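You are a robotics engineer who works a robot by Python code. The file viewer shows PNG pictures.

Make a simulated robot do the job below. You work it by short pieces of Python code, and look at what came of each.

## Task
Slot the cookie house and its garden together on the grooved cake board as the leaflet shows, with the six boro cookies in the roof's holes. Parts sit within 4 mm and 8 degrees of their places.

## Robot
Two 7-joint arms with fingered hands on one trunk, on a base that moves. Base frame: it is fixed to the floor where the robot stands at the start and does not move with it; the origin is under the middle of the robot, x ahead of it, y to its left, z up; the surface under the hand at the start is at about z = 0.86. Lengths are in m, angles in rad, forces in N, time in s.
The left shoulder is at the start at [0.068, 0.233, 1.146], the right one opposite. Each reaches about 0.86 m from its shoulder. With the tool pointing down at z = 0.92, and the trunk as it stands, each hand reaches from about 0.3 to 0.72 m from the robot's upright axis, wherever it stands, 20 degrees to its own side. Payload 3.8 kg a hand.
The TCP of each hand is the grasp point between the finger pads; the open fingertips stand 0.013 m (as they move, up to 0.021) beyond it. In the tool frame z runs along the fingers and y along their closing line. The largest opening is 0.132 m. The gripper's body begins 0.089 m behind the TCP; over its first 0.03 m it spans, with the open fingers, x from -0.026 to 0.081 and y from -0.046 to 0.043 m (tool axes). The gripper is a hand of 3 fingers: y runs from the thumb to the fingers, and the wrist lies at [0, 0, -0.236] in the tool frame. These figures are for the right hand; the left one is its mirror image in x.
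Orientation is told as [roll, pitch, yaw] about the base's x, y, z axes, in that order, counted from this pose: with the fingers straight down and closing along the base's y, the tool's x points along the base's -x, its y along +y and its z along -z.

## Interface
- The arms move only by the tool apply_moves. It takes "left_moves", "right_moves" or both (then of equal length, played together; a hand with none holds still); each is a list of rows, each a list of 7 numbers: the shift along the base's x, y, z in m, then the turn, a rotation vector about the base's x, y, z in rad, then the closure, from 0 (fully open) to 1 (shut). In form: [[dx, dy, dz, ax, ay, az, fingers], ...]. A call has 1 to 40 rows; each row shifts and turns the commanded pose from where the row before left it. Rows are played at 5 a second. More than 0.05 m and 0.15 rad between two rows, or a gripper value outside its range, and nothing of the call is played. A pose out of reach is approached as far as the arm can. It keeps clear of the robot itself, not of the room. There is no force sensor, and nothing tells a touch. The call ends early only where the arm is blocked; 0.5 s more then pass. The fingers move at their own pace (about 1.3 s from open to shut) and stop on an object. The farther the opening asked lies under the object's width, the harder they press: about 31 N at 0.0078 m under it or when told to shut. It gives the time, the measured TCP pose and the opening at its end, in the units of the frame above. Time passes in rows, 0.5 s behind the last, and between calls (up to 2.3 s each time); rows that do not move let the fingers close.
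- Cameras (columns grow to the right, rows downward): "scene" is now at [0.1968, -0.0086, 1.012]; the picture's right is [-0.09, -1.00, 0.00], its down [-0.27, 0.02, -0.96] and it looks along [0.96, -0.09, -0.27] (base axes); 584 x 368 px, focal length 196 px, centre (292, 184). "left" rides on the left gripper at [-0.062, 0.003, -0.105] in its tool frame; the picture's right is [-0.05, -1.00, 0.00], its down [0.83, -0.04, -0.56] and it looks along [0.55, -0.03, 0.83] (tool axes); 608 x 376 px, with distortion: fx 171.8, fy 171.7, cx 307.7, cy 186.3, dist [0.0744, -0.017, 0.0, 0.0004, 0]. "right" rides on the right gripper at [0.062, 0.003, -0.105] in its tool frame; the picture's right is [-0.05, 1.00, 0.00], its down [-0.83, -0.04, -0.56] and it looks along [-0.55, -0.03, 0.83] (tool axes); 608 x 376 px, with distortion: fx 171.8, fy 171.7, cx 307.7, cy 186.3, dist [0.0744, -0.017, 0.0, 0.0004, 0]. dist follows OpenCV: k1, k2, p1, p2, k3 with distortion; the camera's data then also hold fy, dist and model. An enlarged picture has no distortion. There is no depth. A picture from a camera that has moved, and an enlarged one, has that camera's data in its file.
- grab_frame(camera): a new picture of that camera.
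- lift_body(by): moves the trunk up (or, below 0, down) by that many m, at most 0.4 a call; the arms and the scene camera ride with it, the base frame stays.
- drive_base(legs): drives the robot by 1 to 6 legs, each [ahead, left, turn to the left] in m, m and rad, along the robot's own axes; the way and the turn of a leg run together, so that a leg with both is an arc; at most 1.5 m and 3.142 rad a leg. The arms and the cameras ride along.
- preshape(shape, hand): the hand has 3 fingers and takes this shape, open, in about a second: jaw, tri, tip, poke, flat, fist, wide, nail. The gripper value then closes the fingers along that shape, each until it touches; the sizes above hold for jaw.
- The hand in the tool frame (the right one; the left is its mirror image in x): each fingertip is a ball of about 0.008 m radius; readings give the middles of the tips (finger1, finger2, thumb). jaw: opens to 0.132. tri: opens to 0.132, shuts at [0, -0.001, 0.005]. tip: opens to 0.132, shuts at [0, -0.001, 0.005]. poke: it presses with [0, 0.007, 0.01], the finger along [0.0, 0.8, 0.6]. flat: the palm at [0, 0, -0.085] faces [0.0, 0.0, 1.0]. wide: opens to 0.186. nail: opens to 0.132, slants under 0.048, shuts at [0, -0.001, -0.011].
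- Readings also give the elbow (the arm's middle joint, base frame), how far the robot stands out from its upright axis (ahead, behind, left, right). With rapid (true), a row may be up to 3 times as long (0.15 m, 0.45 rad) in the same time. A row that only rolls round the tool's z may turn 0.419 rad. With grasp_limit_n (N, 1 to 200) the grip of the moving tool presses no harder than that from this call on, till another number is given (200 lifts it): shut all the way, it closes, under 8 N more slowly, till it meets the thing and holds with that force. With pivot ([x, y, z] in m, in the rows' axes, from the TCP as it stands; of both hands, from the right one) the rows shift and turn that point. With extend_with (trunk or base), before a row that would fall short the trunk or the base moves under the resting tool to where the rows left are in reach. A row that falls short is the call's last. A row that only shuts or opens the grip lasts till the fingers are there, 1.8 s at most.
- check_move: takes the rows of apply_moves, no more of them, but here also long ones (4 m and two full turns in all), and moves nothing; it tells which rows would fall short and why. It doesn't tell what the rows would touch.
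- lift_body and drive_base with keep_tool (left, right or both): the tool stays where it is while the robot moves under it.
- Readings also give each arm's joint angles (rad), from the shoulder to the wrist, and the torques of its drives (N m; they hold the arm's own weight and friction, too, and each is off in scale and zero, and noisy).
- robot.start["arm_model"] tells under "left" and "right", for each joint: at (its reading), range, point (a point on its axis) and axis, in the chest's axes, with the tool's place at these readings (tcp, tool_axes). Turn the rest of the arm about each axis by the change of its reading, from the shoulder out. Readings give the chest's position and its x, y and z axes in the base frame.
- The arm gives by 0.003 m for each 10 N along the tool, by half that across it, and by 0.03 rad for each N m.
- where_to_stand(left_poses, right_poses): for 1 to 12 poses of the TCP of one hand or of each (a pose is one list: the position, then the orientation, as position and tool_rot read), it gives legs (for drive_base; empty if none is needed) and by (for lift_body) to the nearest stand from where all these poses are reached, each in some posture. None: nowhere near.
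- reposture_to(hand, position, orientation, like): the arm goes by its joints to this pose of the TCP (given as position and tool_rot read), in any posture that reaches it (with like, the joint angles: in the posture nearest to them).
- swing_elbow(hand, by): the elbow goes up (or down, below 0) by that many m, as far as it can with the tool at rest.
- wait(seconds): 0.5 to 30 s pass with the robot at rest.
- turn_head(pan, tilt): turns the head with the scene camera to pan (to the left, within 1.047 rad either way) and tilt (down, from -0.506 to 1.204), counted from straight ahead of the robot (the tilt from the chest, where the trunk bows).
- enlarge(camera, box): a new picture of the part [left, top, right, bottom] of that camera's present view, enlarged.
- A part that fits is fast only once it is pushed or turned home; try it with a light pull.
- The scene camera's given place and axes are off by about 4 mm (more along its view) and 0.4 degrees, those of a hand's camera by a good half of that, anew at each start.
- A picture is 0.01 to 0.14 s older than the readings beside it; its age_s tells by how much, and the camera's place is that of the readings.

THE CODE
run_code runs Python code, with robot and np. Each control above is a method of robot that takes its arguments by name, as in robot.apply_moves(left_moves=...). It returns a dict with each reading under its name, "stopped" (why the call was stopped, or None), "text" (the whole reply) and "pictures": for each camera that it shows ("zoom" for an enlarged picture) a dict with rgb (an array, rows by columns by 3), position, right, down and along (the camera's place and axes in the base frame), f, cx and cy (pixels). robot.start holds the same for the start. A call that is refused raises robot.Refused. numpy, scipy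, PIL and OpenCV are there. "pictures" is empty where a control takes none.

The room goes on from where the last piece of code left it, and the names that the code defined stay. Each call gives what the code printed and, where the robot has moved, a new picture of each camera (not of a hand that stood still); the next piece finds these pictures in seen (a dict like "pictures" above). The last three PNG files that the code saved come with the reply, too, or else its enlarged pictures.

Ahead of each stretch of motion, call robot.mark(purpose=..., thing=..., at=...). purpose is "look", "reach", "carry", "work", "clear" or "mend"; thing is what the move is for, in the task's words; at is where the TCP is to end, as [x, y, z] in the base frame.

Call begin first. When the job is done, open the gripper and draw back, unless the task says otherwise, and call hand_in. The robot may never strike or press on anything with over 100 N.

Request:
begin()

```text
The code runs in /workdir/runs/start0.
time_s: 0.0
left_position: [0.4333, 0.0677, 1.1503]
left_tool_rot: [0.0, 0.0, 0.0]
left_width: 0.1318
left_shape: jaw
left_fingertips: [[-0.012, 0.0737, 0.0048], [0.0124, 0.0743, 0.0047], [0.0004, -0.075, 0.004]]
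left_joint angles: [2.25, 0.909, -1.147, 1.63, -1.114, 1.874, -0.239]
left_joint torques: [11.49, 3.5, 5.78, -1.36, 0.08, -0.09, 0.25]
left_elbow: [0.3418, 0.3318, 1.286]
right_position: [0.3682, -0.2403, 1.1241]
right_tool_rot: [-0.001, 0.001, 0.002]
right_width: 0.132
right_shape: jaw
right_fingertips: [[0.0117, 0.0741, 0.0052], [-0.0107, 0.0741, 0.0045], [0.0002, -0.0755, 0.0034]]
right_joint angles: [1.829, 1.398, -0.709, 2.051, 2.091, -2.011, -0.316]
right_joint torques: [10.29, 3.96, 5.89, -0.82, 0.07, -0.03, -0.06]
right_elbow: [0.2617, -0.4802, 1.221]
trunk travel left (down, up): [-0.425, 0.057]
robot x, y, heading: [-0.0036, 0.0012, -0.0]
stands out: [0.521, 0.28, 0.401, 0.554]
chest position: [0.023, 0.0, 1.1281]
chest axes: [[0.9395, 0.0, -0.3425], [0.0, 1.0, 0.0], [0.3425, 0.0, 0.9395]]
head pan, tilt: [-0.091, 0.276]
at 0 s; pictures: scene, right, left
```

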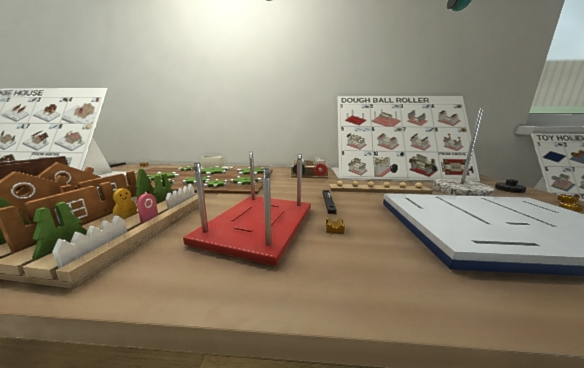

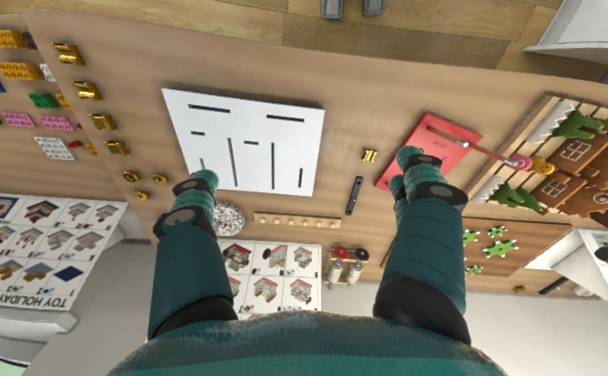

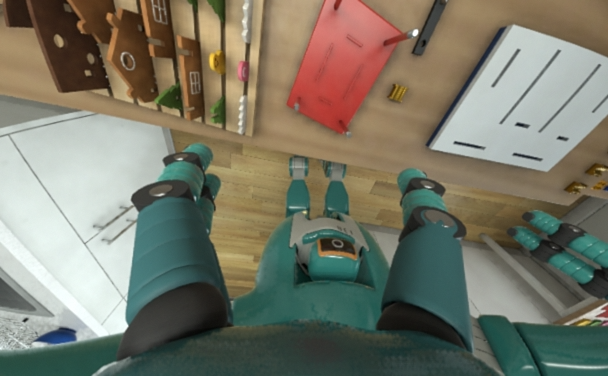

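```python
import json
s=robot.start
for k,v in s.items():
    if k not in('pictures','text'): print(k, v)
for k,p in s['pictures'].items():
    print(k,{a:b for a,b in p.items() if a!='rgb'})
r=robot.enlarge(camera='scene',box=[0,70,160,200])
r=robot.enlarge(camera='scene',box=[0,140,230,300])
```

```text
stopped None
time_s 0.0
left_position [0.4333, 0.0677, 1.1503]
left_tool_rot [0.0, 0.0, 0.0]
left_width 0.1318
left_shape jaw
left_fingertips [[-0.012, 0.0737, 0.0048], [0.0124, 0.0743, 0.0047], [0.0004, -0.075, 0.004]]
left_joint angles [2.25, 0.909, -1.147, 1.63, -1.114, 1.874, -0.239]
left_joint torques [11.49, 3.5, 5.78, -1.36, 0.08, -0.09, 0.25]
left_elbow [0.3418, 0.3318, 1.286]
right_position [0.3682, -0.2403, 1.1241]
right_tool_rot [-0.001, 0.001, 0.002]
right_width 0.132
right_shape jaw
right_fingertips [[0.0117, 0.0741, 0.0052], [-0.0107, 0.0741, 0.0045], [0.0002, -0.0755, 0.0034]]
right_joint angles [1.829, 1.398, -0.709, 2.051, 2.091, -2.011, -0.316]
right_joint torques [10.29, 3.96, 5.89, -0.82, 0.07, -0.03, -0.06]
right_elbow [0.2617, -0.4802, 1.221]
trunk travel left (down, up) [-0.425, 0.057]
robot x, y, heading [-0.0036, 0.0012, -0.0]
stands out [0.521, 0.28, 0.401, 0.554]
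chest position [0.023, 0.0, 1.1281]
chest axes [[0.9395, 0.0, -0.3425], [0.0, 1.0, 0.0], [0.3425, 0.0, 0.9395]]
head pan, tilt [-0.091, 0.276]
arm_model {'left': {'at': [2.25043, 0.91019, -1.1472, 1.62996, -1.11317, 1.87413, -0.23876], 'range': [[-1.15192, 2.96706], [-0.40143, 2.56563], [-2.56563, 2.56563], [0.03491, 2.51327], [-2.86234, 2.86234], [-2.00713, 2.00713], [-3.00197, 3.00197]], 'point': [[0.02, 0.1739, 0.0], [0.0359, 0.2331, 0.0317], [0.0975, 0.2713, 0.0957], [0.2458, 0.3337, 0.2568], [0.2753, 0.2555, 0.3111], [0.2976, 0.0679, 0.3836], [0.3164, 0.0679, 0.3319]], 'axis': [[0.0, -0.9553, -0.2955], [-0.6285, -0.2299, 0.7431], [-0.6375, -0.3951, -0.6614], [0.7561, -0.156, -0.6356], [-0.11, 0.9271, -0.3584], [0.9128, 0.2369, 0.3326], [-0.3424, 0.0003, 0.9395]], 'slides': [False, False, False, False, False, False, False], 'tcp': [0.3785, 0.0678, 0.1616], 'tool_axes': [[-0.9395, -0.0004, -0.3424], [-0.0003, 1.0, -0.0004], [0.3424, -0.0003, -0.9395]]}, 'right': {'at': [1.8298, 1.39749, -0.70773, 2.05146, 2.09003, -2.0101, -0.3166], 'range': [[-1.15192, 2.96706], [-0.40143, 2.56563], [-2.56563, 2.56563], [0.03491, 2.51327], [-2.86234, 2.86234], [-2.00713, 2.00713], [-3.00197, 3.00197]], 'point': [[0.02, -0.1739, 0.0], [0.0397, -0.2353, 0.0245], [0.0823, -0.3142, 0.0607], [0.1926, -0.4823, 0.1676], [0.2205, -0.4144, 0.2351], [0.2447, -0.2404, 0.3356], [0.2635, -0.2404, 0.284]], 'axis': [[0.0, -0.9553, 0.2955], [0.2562, -0.2857, -0.9235], [0.4406, -0.8158, 0.3746], [-0.8203, -0.1964, 0.5372], [0.1196, 0.8596, 0.4968], [0.8927, -0.3122, 0.3252], [0.3425, 0.0007, -0.9395]], 'slides': [False, False, False, False, False, False, False], 'tcp': [0.3257, -0.2402, 0.1136], 'tool_axes': [[-0.9395, 0.0009, -0.3425], [0.0006, 1.0, 0.001], [0.3425, 0.0007, -0.9395]]}}
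scene {'position': array([ 0.1968, -0.0086,  1.012 ]), 'right': array([-0.0906, -0.9959,  0.    ]), 'down': array([-0.2718,  0.0247, -0.962 ]), 'along': array([ 0.9581, -0.0872, -0.273 ]), 'f': 195.7, 'cx': 292.0, 'cy': 184.0, 'age_s': 0.024}
right {'position': array([ 0.3061, -0.2364,  1.2274]), 'right': array([5.350e-02, 9.986e-01, 3.000e-04]), 'down': array([ 0.8306, -0.0447,  0.5551]), 'along': array([ 0.5544, -0.0294, -0.8318]), 'f': 171.8, 'cx': 307.7, 'cy': 186.3, 'fy': 171.7, 'dist': array([ 0.0744, -0.017 ,  0.    ,  0.0004,  0.    ]), 'model': 'radial', 'age_s': 0.03}
left {'position': array([0.4964, 0.0724, 1.2549]), 'right': array([ 5.310e-02, -9.986e-01, -9.000e-04]), 'down': array([-0.8307, -0.0447,  0.5549]), 'along': array([-0.5541, -0.0287, -0.832 ]), 'f': 171.8, 'cx': 307.7, 'cy': 186.3, 'fy': 171.7, 'dist': array([ 0.0744, -0.017 ,  0.    ,  0.0004,  0.    ]), 'model': 'radial', 'age_s': 0.045}
at 0 s; pictures: 002_zoom.png, 003_zoom.png
```

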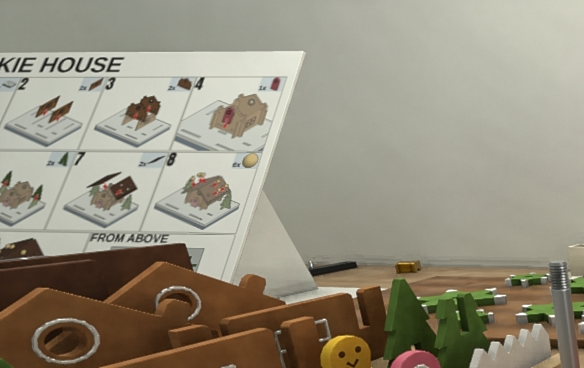

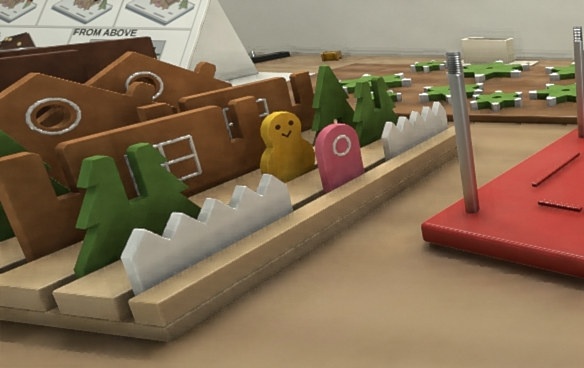

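```python
robot.mark(purpose='look',thing='leaflet and cookie house parts',at=[0.4333,0.0677,1.1503])
r=robot.turn_head(pan=0.7,tilt=0.2)
print(r['text'])
```

```text
time_s: 1.5
left_position: [0.4333, 0.0677, 1.1503]
left_tool_rot: [0.0, 0.0, 0.0]
left_width: 0.1318
left_shape: jaw
left_fingertips: [[-0.012, 0.0737, 0.0048], [0.0124, 0.0743, 0.0047], [0.0004, -0.075, 0.004]]
left_joint angles: [2.25, 0.909, -1.147, 1.63, -1.114, 1.874, -0.239]
left_joint torques: [11.48, 3.48, 5.88, -1.35, 0.07, -0.09, 0.24]
left_elbow: [0.3418, 0.3318, 1.286]
right_position: [0.3682, -0.2403, 1.1241]
right_tool_rot: [-0.001, 0.001, 0.002]
right_width: 0.132
right_shape: jaw
right_fingertips: [[0.0117, 0.0741, 0.0052], [-0.0107, 0.0741, 0.0045], [0.0002, -0.0755, 0.0034]]
right_joint angles: [1.829, 1.398, -0.709, 2.051, 2.091, -2.011, -0.316]
right_joint torques: [10.35, 4.07, 5.88, -0.96, 0.08, -0.05, -0.06]
right_elbow: [0.2617, -0.4802, 1.221]
trunk travel left (down, up): [-0.425, 0.057]
robot x, y, heading: [-0.0036, 0.0012, -0.0]
stands out: [0.521, 0.28, 0.401, 0.554]
chest position: [0.023, 0.0, 1.1281]
chest axes: [[0.9395, 0.0, -0.3425], [0.0, 1.0, 0.0], [0.3425, 0.0, 0.9395]]
head pan, tilt: [0.7, 0.199]
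at 2 s; pictures: scene
```

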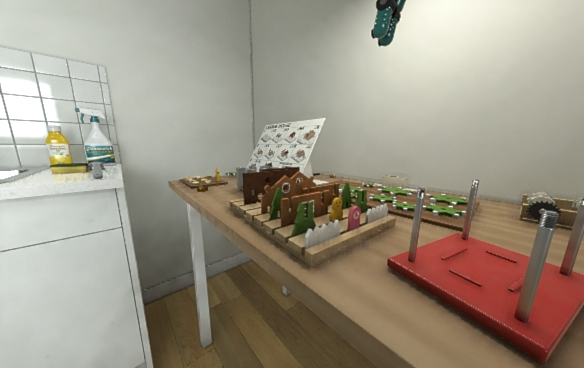

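```python
from PIL import Image
import cv2
def show(p,name,scale=2):
    im=Image.fromarray(np.asarray(p['rgb']).astype(np.uint8))
    im=im.resize((int(im.width*scale),int(im.height*scale)),Image.LANCZOS)
    im.save(name)
def zoom(cam,box,name=None,scale=2):
    r=robot.enlarge(camera=cam,box=list(map(float,box)))
    p=r['pictures']['zoom']
    if name: show(p,name,scale)
    return p
p=zoom('scene',[240,112,340,175],'a.png')
p=zoom('scene',[160,150,280,225],'b.png')
p=zoom('scene',[225,160,405,275],'c.png')
print({a:b for a,b in p.items() if a!='rgb'},p['rgb'].shape)
```

```text
{'position': array([0.1749, 0.0608, 1.0193]), 'right': array([ 0.6439, -0.7651,  0.    ]), 'down': array([-0.1519, -0.1278, -0.9801]), 'along': array([ 0.7498,  0.6311, -0.1985]), 'f': 626.3, 'cx': 218.4, 'cy': 76.8, 'age_s': 0.016} (368, 584, 3)
at 2 s; pictures: a.png, b.png, c.png
```

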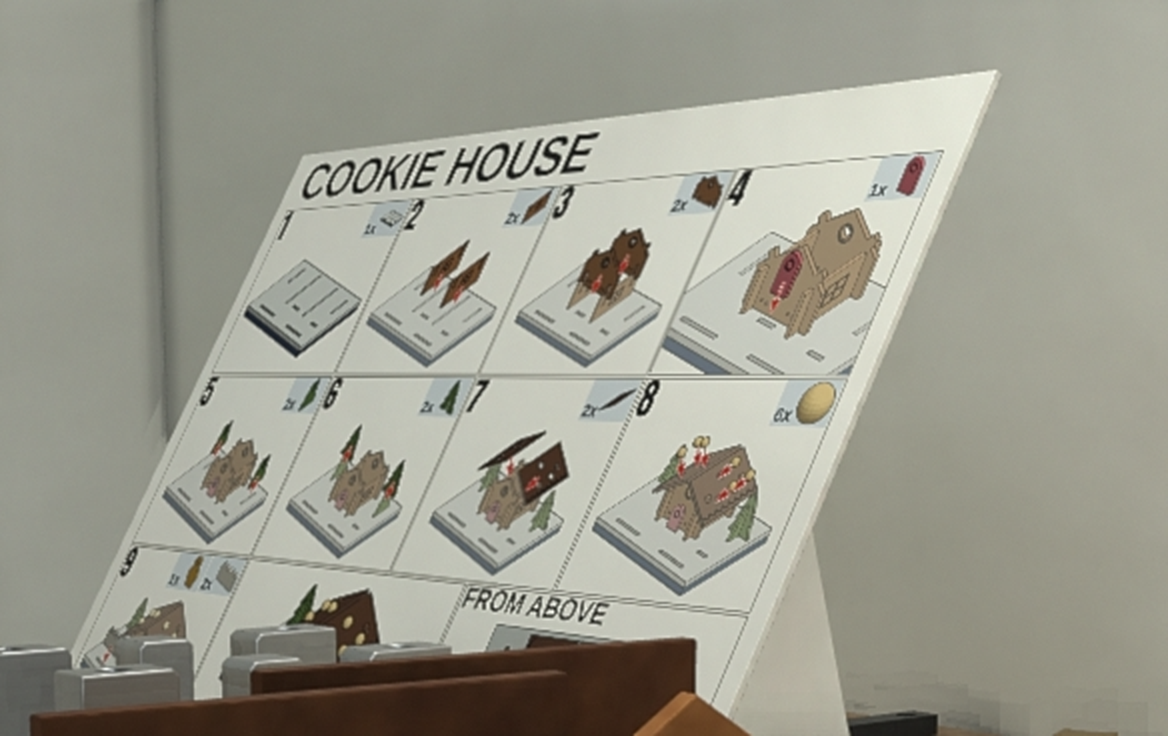

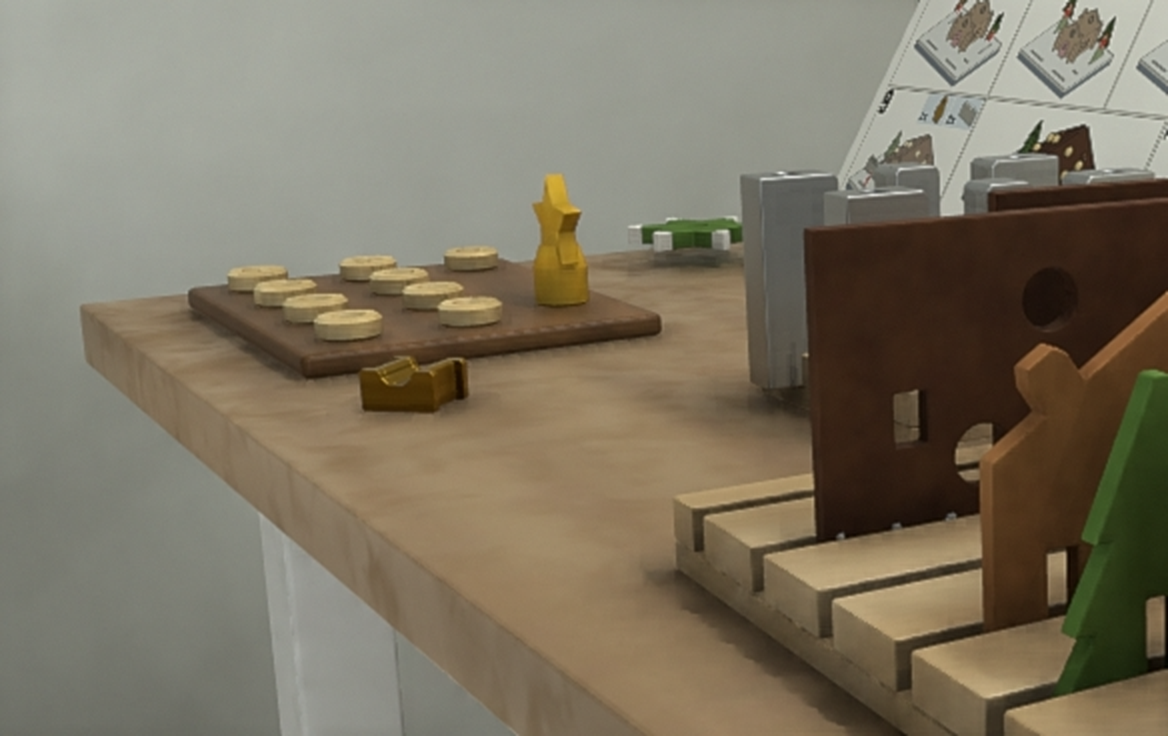

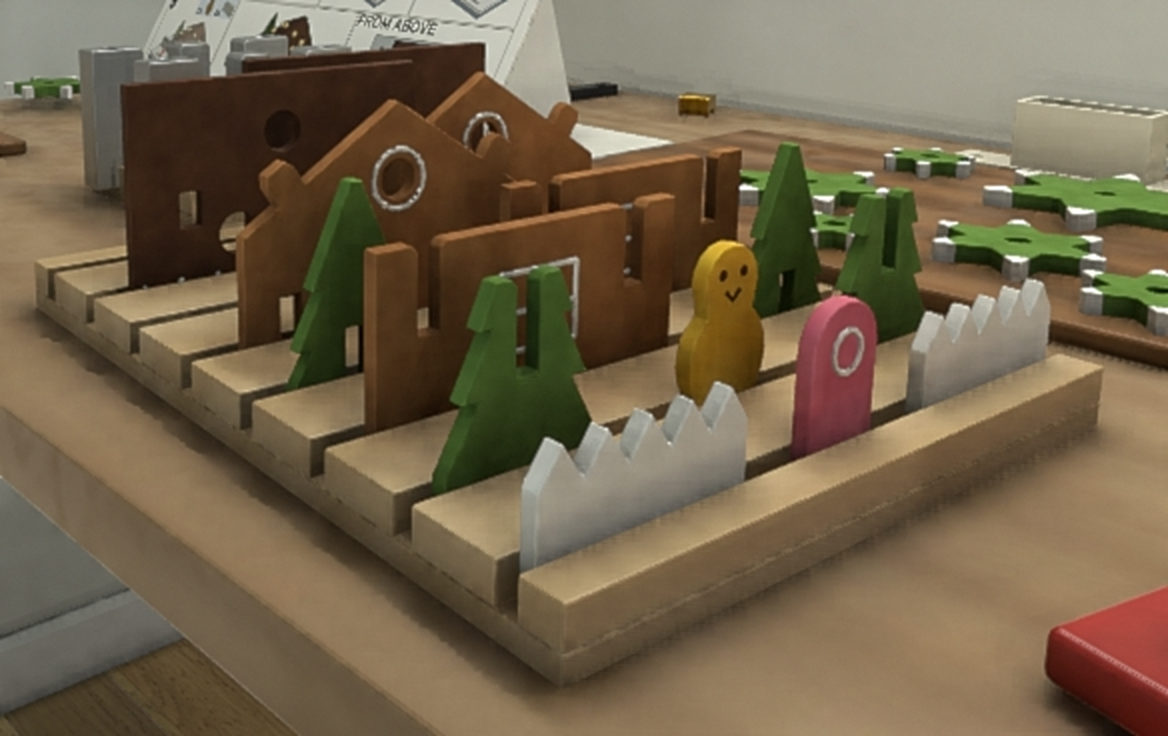

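```python
P={}
P['s1_rack']=p
P['l0_rack']=zoom('left',[0,0,280,176],'a.png')
P['r0_board']=zoom('right',[150,70,350,210],'b.png')
P['r0_boro']=zoom('right',[240,180,370,260],'c.png')
for k in ['l0_rack','r0_board','r0_boro']:
    print({a:b for a,b in P[k].items() if a!='rgb'},P[k]['rgb'].shape)
```

```text
{'position': array([0.4964, 0.0724, 1.2549]), 'right': array([ 0.0531, -0.9986, -0.001 ]), 'down': array([-0.8307, -0.0448,  0.5549]), 'along': array([-0.5541, -0.0287, -0.832 ]), 'f': 363.9, 'cx': 660.5, 'cy': 397.8, 'age_s': 0.036} (378, 608, 3)
{'position': array([ 0.3061, -0.2364,  1.2274]), 'right': array([5.350e-02, 9.986e-01, 3.000e-04]), 'down': array([ 0.8306, -0.0447,  0.5551]), 'along': array([ 0.5543, -0.0294, -0.8318]), 'f': 476.1, 'cx': 454.4, 'cy': 312.2, 'age_s': 0.021} (378, 608, 3)
{'position': array([ 0.3061, -0.2364,  1.2274]), 'right': array([5.350e-02, 9.986e-01, 3.000e-04]), 'down': array([ 0.8306, -0.0447,  0.5551]), 'along': array([ 0.5543, -0.0294, -0.8318]), 'f': 811.7, 'cx': 316.5, 'cy': 31.6, 'age_s': 0.021} (378, 608, 3)
at 2 s; pictures: a.png, b.png, c.png
```

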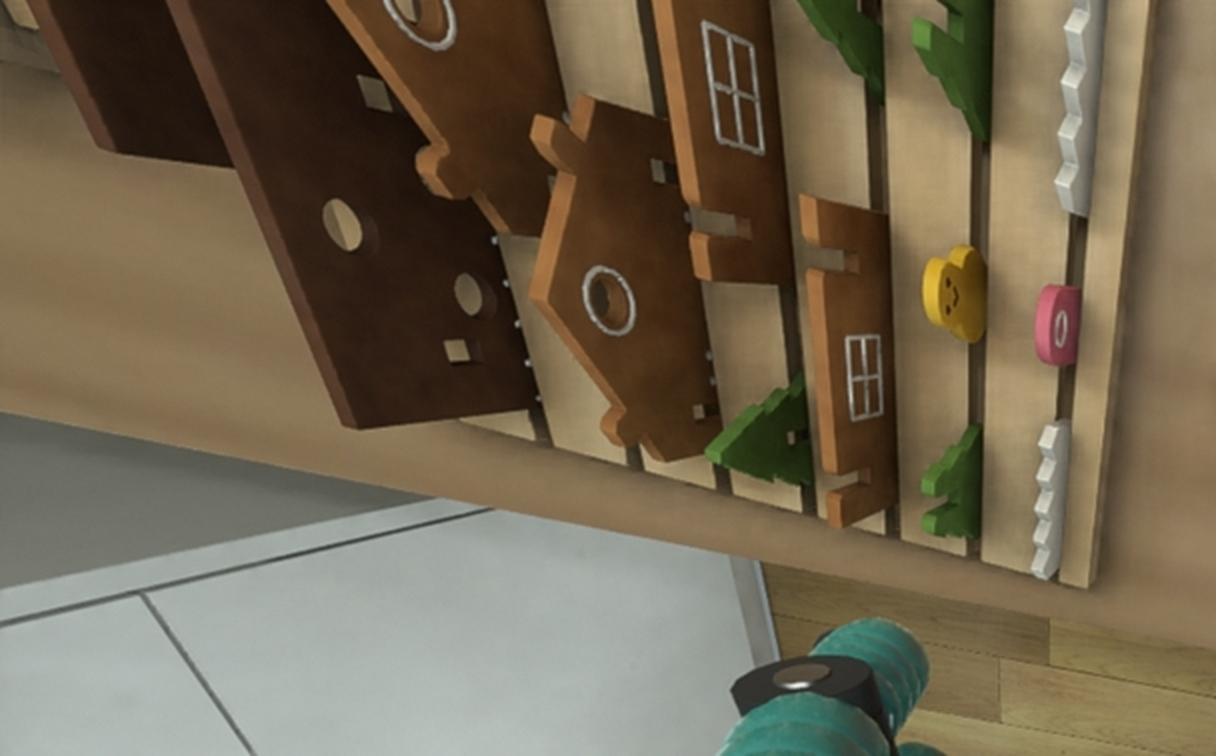

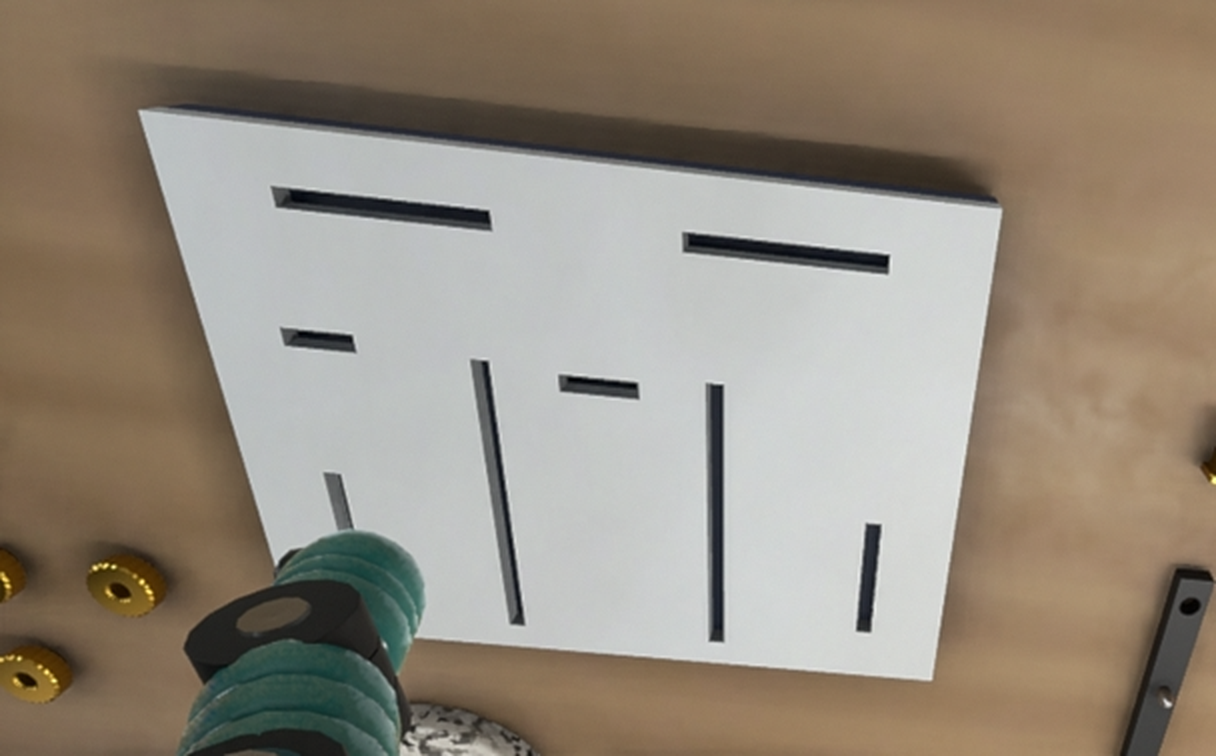

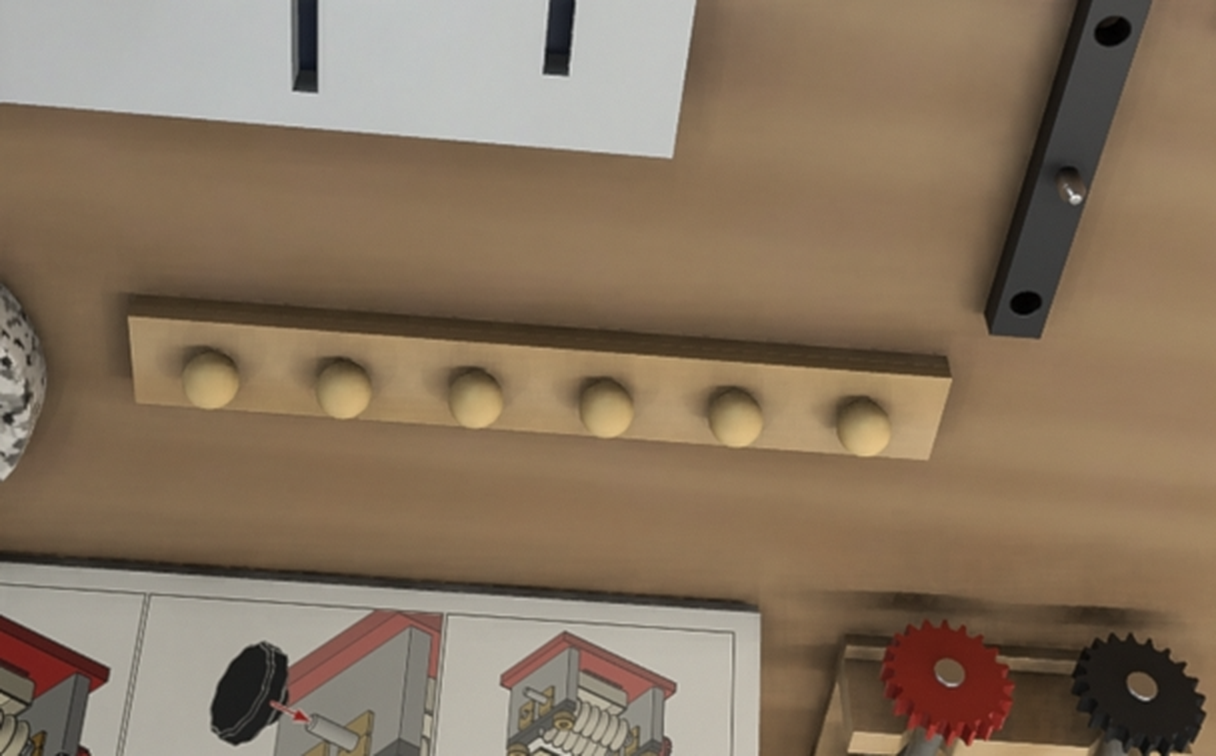

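```python
from scipy.spatial.transform import Rotation as Rot
from scipy.optimize import least_squares
np.set_printoptions(precision=4,suppress=True,linewidth=160)
def Kof(p):
    return np.array([[p['f'],0,p['cx']],[0,p.get('fy',p['f']),p['cy']],[0,0,1.]])
def Rof(p):
    R=np.array([p['right'],p['down'],p['along']],float)
    U,_,Vt=np.linalg.svd(R); return U@Vt
def ray(p,uv):
    uv=np.array(uv,float)
    if 'dist' in p and p['dist'] is not None:
        n=cv2.undistortPointsIter(uv.reshape(1,1,2),Kof(p),np.array(p['dist'],float),None,None,(3,100,1e-9)).ravel()
    else:
        n=np.array([(uv[0]-p['cx'])/p['f'],(uv[1]-p['cy'])/p.get('fy',p['f'])])
    d=Rof(p).T@np.array([n[0],n[1],1.]); return np.array(p['position'],float),d/np.linalg.norm(d)
def proj(p,X):
    X=np.atleast_2d(np.array(X,float)); c=(X-np.array(p['position']))@Rof(p).T
    x=c[:,0]/c[:,2]; y=c[:,1]/c[:,2]
    if 'dist' in p and p['dist'] is not None:
        k1,k2,p1,p2,k3=p['dist']; r2=x*x+y*y; g=1+k1*r2+k2*r2*r2+k3*r2**3
        x,y=x*g+2*p1*x*y+p2*(r2+2*x*x), y*g+p1*(r2+2*y*y)+2*p2*x*y
    return np.stack([p['f']*x+p['cx'],p.get('fy',p['f'])*y+p['cy']],1)
def onz(p,uv,z):
    o,d=ray(p,uv); return o+d*(z-o[2])/d[2]
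def onplane(p,uv,x0,n):
    o,d=ray(p,uv); return o+d*np.dot(np.array(x0)-o,n)/np.dot(d,n)
def tri(obs):
    A=np.zeros((3,3));b=np.zeros(3);rs=[]
    for p,uv in obs:
        o,d=ray(p,uv);M=np.eye(3)-np.outer(d,d);A+=M;b+=M@o;rs.append((o,M))
    X=np.linalg.solve(A,b); return X,[round(float(np.linalg.norm(M@(X-o))),4) for o,M in rs]
h=lambda u,v:(u/2,v/2)
S0=robot.start['pictures']
pb=P['r0_board']
print('board corner near-left',tri([(pb,h(1002,208)),(S0['scene'],(453,260)),(S0['left'],(431,149))]))
print('board corner far-left',tri([(pb,h(932,681)),(S0['scene'],(384,194)),(S0['left'],(511,25))]))
for uv in [(138,110),(1002,208),(932,681),(272,186),(490,211),(683,233),(889,256),(281,328),(353,336),(559,375),(638,383),(480,360),(517,624),(715,384),(717,641),(873,524),(863,631),(333,473)]:
    print(uv,onz(pb,h(*uv),0.88))
for uv in [(210,378),(344,388),(475,397),(606,408),(735,417),(863,426)]:
    print(uv,onz(P['r0_boro'],h(*uv),0.88))
ps=P['s1_rack'];pl=P['l0_rack']
print('rack corner',tri([(ps,h(565,602)),(pl,h(1090,588))]))
print('gable apex',tri([(ps,h(393,100)),(pl,h(537,298))]))
print('roof corner',tri([(ps,h(125,86)),(pl,h(350,428))]))
print('tree tip',tri([(ps,h(350,179)),(pl,h(711,455))]))
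print('wall corner',tri([(ps,h(372,250)),(pl,h(836,524))]))
print('man top',tri([(ps,h(724,241)),(pl,h(930,290))]))
print('door top',tri([(ps,h(838,296)),(pl,h(1043,322))]))
print('fence',tri([(ps,h(547,439)),(pl,h(1040,566))]))
```

```text
board corner near-left (array([ 0.3656, -0.2068,  0.8758]), [0.0048, 0.0055, 0.0065])
board corner far-left (array([ 0.5643, -0.237 ,  0.8811]), [0.0043, 0.0023, 0.0038])
(138, 110) [ 0.3252 -0.4861  0.88  ]
(1002, 208) [ 0.3696 -0.208   0.88  ]
(932, 681) [ 0.5692 -0.2398  0.88  ]
(272, 186) [ 0.3496 -0.4525  0.88  ]
(490, 211) [ 0.3612 -0.3819  0.88  ]
(683, 233) [ 0.3717 -0.3176  0.88  ]
(889, 256) [ 0.3831 -0.2473  0.88  ]
(281, 328) [ 0.3962 -0.4694  0.88  ]
(353, 336) [ 0.4004 -0.4444  0.88  ]
(559, 375) [ 0.4188 -0.3731  0.88  ]
(638, 383) [ 0.4234 -0.3443  0.88  ]
(480, 360) [ 0.4116 -0.4008  0.88  ]
(517, 624) [ 0.5282 -0.4202  0.88  ]
(715, 384) [ 0.4254 -0.3155  0.88  ]
(717, 641) [ 0.5419 -0.3341  0.88  ]
(873, 524) [ 0.4874 -0.2607  0.88  ]
(863, 631) [ 0.54  -0.269  0.88 ]
(333, 473) [ 0.4533 -0.4728  0.88  ]
(210, 378) [ 0.6426 -0.3795  0.88  ]
(344, 388) [ 0.6488 -0.3406  0.88  ]
(475, 397) [ 0.6546 -0.3021  0.88  ]
(606, 408) [ 0.6612 -0.2634  0.88  ]
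(735, 417) [ 0.6671 -0.2249  0.88  ]
(863, 426) [ 0.673  -0.1863  0.88  ]
rack corner (array([0.3689, 0.1883, 0.8791]), [0.0016, 0.0016])
gable apex (array([0.4855, 0.3414, 0.953 ]), [0.0001, 0.0001])
roof corner (array([0.4411, 0.4303, 0.9547]), [0.0004, 0.0004])
tree tip (array([0.4353, 0.3134, 0.9382]), [0.0002, 0.0002])
wall corner (array([0.4081, 0.2786, 0.9284]), [0.0007, 0.0007])
man top (array([0.4945, 0.2206, 0.9228]), [0.0011, 0.0011])
door top (array([0.4864, 0.1825, 0.9161]), [0.0016, 0.0016])
fence (array([0.3861, 0.2044, 0.9034]), [0.0025, 0.0025])
at 2 s; pictures: none, as the robot has not moved
```

```python
for uv in [(0,313),(150,321),(300,330),(450,338),(580,345)]:
    print('edge scene',onz(S0['scene'],uv,0.86))
for uv in [(120,10),(300,48),(450,66),(600,83)]:
    print('edge right',onz(S0['right'],uv,0.86))
for uv in [(5,95),(150,122),(300,148),(450,175),(590,205)]:
    print('edge left',onz(S0['left'],uv,0.86))
print('rack far corner',onz(ps,h(1100,367),0.878),'rack back-left',onz(ps,h(37,263),0.878),'near',onz(ps,h(565,602),0.878))
yw=-0.2
Lp=[[0.50,0.42,0.95,0,0,yw],[0.60,0.43,0.95,0,0,yw],[0.41,0.2,0.9,0,0,yw],[0.48,-0.41,0.92,0,0,-0.16],[0.48,-0.48,0.92,0,0,-0.16],[0.36,-0.42,0.9,0,0,-0.16-1.57],[0.53,-0.38,0.95,0,0,-0.16-1.57]]
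for name,kw in [('left',dict(left_poses=Lp)),('right',dict(right_poses=Lp))]:
    try:
        r=robot.where_to_stand(**kw); print(name,r['text'])
    except Exception as e: print(name,e)
```

```text
edge scene [0.35   0.2285 0.86  ]
edge scene [0.3307 0.0962 0.86  ]
edge scene [ 0.3121 -0.0254  0.86  ]
edge scene [ 0.2958 -0.1373  0.86  ]
edge scene [ 0.2826 -0.2274  0.86  ]
edge right [ 0.2278 -0.5061  0.86  ]
edge right [ 0.2793 -0.2475  0.86  ]
edge right [0.3205 0.0027 0.86  ]
edge right [0.3623 0.2699 0.86  ]
edge left [0.4147 0.6575 0.86  ]
edge left [0.3794 0.4021 0.86  ]
edge left [0.3427 0.0831 0.86  ]
edge left [ 0.2873 -0.3008  0.86  ]
edge left [ 0.2134 -0.714   0.86  ]
rack far corner [0.5866 0.1398 0.878 ] rack back-left [0.439  0.4906 0.878 ] near [0.3707 0.1912 0.878 ]
left legs: [[0.15, -0.225, 0.0], [0.0, 0.0, -0.524]]
by: 0.0
right legs: [[0.075, 0.075, 0.0], [0.0, 0.0, 1.047]]
by: 0.0
at 2 s; pictures: scene
```

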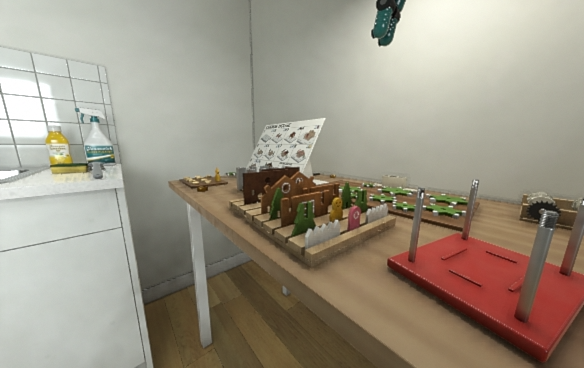

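```python
AM=robot.start['arm_model']
R0=np.diag([-1.,1.,-1.])
def Rtool(rpy): return Rot.from_euler('xyz',rpy).as_matrix()@R0
def rpy_of(R): return Rot.from_matrix(R@R0.T).as_euler('xyz')
def rodr(a,t):
    K=np.array([[0,-a[2],a[1]],[a[2],0,-a[0]],[-a[1],a[0],0]]); return np.eye(3)+np.sin(t)*K+(1-np.cos(t))*K@K
def fk_chest(hand,q,full=False):
    m=AM[hand]; R=np.eye(3); t=np.zeros(3); pts=[];axs=[]
    for i in range(7):
        a=np.array(m['axis'][i]);a=a/np.linalg.norm(a);c=np.array(m['point'][i])
        pts.append(R@c+t);axs.append(R@a)
        Ri=rodr(a,q[i]-m['at'][i]); ti=c-Ri@c
        t=R@ti+t;R=R@Ri
    p=R@np.array(m['tcp'])+t; Rt=R@np.array(m['tool_axes']).T
    return (p,Rt,np.array(pts),np.array(axs)) if full else (p,Rt)
s=robot.start
Cp=np.array(s['chest position']);CR=np.array(s['chest axes']).T
for hand in('left','right'):
    p_,R_,pts,axs=fk_chest(hand,s[hand+'_joint angles'],True)
    print(hand,Cp+CR@p_,rpy_of(CR@R_)); print((Cp+pts@CR.T)); print(axs@CR.T)
```

```text
left [0.434  0.0674 1.15  ] [ 0.0001 -0.0001 -0.0007]
[[0.0418 0.1739 1.1213]
 [0.0676 0.2331 1.1456]
 [0.1474 0.2712 1.1846]
 [0.3421 0.3334 1.285 ]
 [0.3883 0.2551 1.3259]
 [0.4339 0.0674 1.3863]
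 [0.4339 0.0675 1.3313]]
[[-0.1012 -0.9553 -0.2776]
 [-0.3356 -0.23    0.9135]
 [-0.8261 -0.3941 -0.4027]
 [ 0.492  -0.1563 -0.8564]
 [-0.2253  0.9274 -0.2986]
 [ 0.9717  0.2361  0.0001]
 [-0.0001 -0.0001  1.    ]]
right [ 0.3677 -0.2407  1.1228] [-0.0004  0.0029 -0.0024]
[[ 0.0418 -0.1739  1.1213]
 [ 0.0687 -0.2353  1.1375]
 [ 0.1211 -0.3142  1.1569]
 [ 0.2612 -0.4824  1.2195]
 [ 0.3108 -0.4146  1.2732]
 [ 0.3683 -0.2406  1.3591]
 [ 0.3681 -0.2407  1.3042]]
[[ 0.1012 -0.9553  0.2776]
 [-0.0764 -0.2857 -0.9552]
 [ 0.5418 -0.8162  0.2008]
 [-0.5856 -0.1952  0.7868]
 [ 0.2844  0.8594  0.4248]
 [ 0.9497 -0.313  -0.0026]
 [-0.0029 -0.0004 -1.    ]]
at 2 s; pictures: none, as the robot has not moved
```

```python
P['s1_a']=zoom('scene',[232,160,330,222],'a.png')
P['s1_b']=zoom('scene',[275,190,373,252],'b.png')
P['s1_c']=zoom('scene',[305,172,403,234],'c.png')
P['s1_leaf']=zoom('scene',[240,112,338,174])
P['s1_full']=robot.grab_frame(camera='scene')['pictures']['scene']
```

```text
at 2 s; pictures: a.png, b.png, c.png
```

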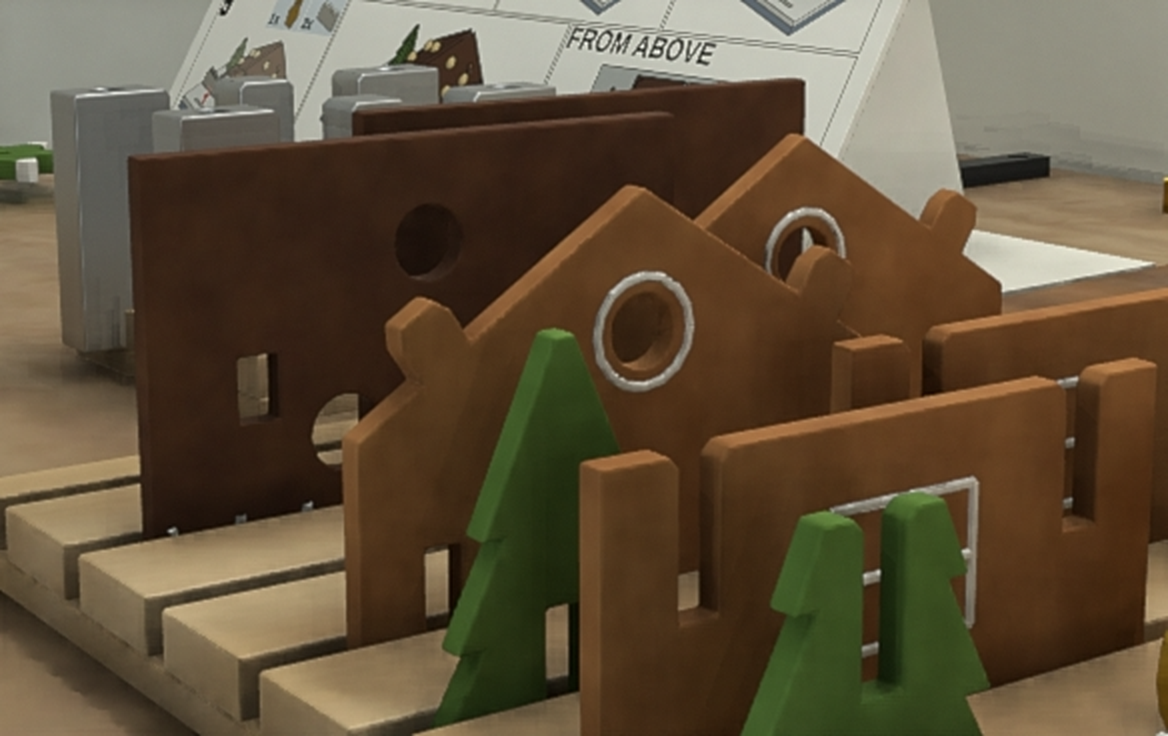

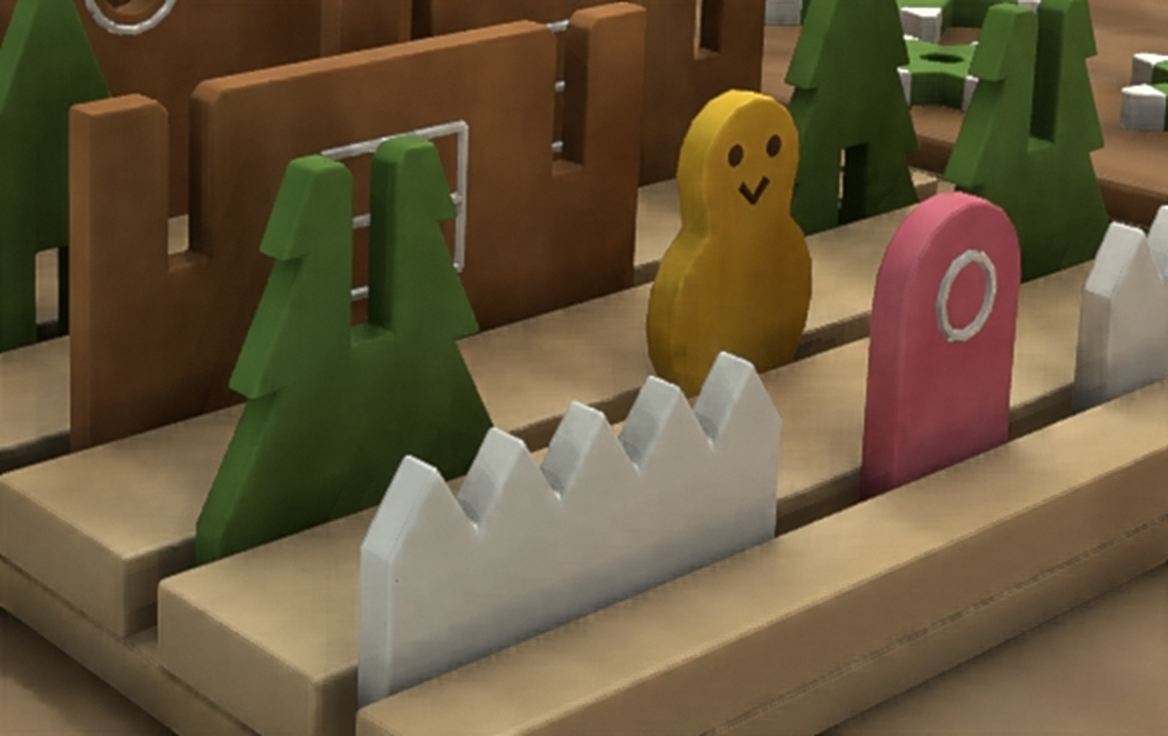

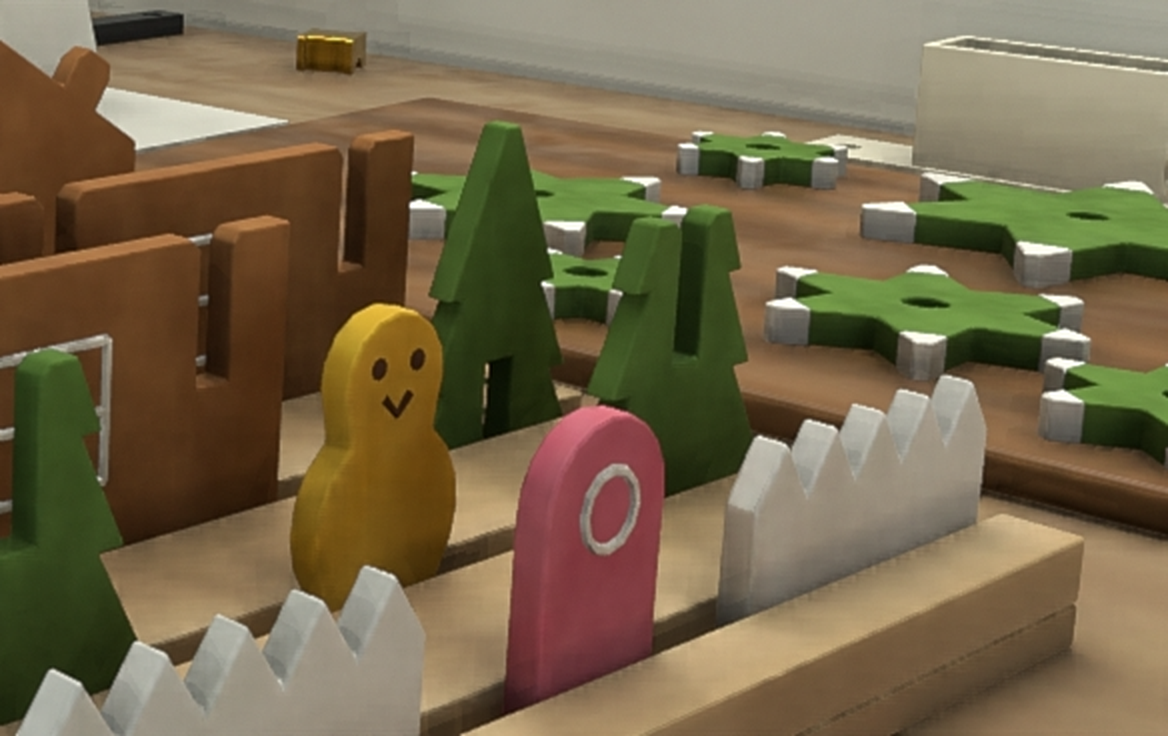

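```python
P['r0_rack']=zoom('right',[440,85,608,230],'a.png')
P['l0_board']=zoom('left',[420,10,608,180],'b.png')
P['l0_room']=zoom('left',[400,180,608,376],'c.png')
```

```text
at 2 s; pictures: a.png, b.png, c.png
```

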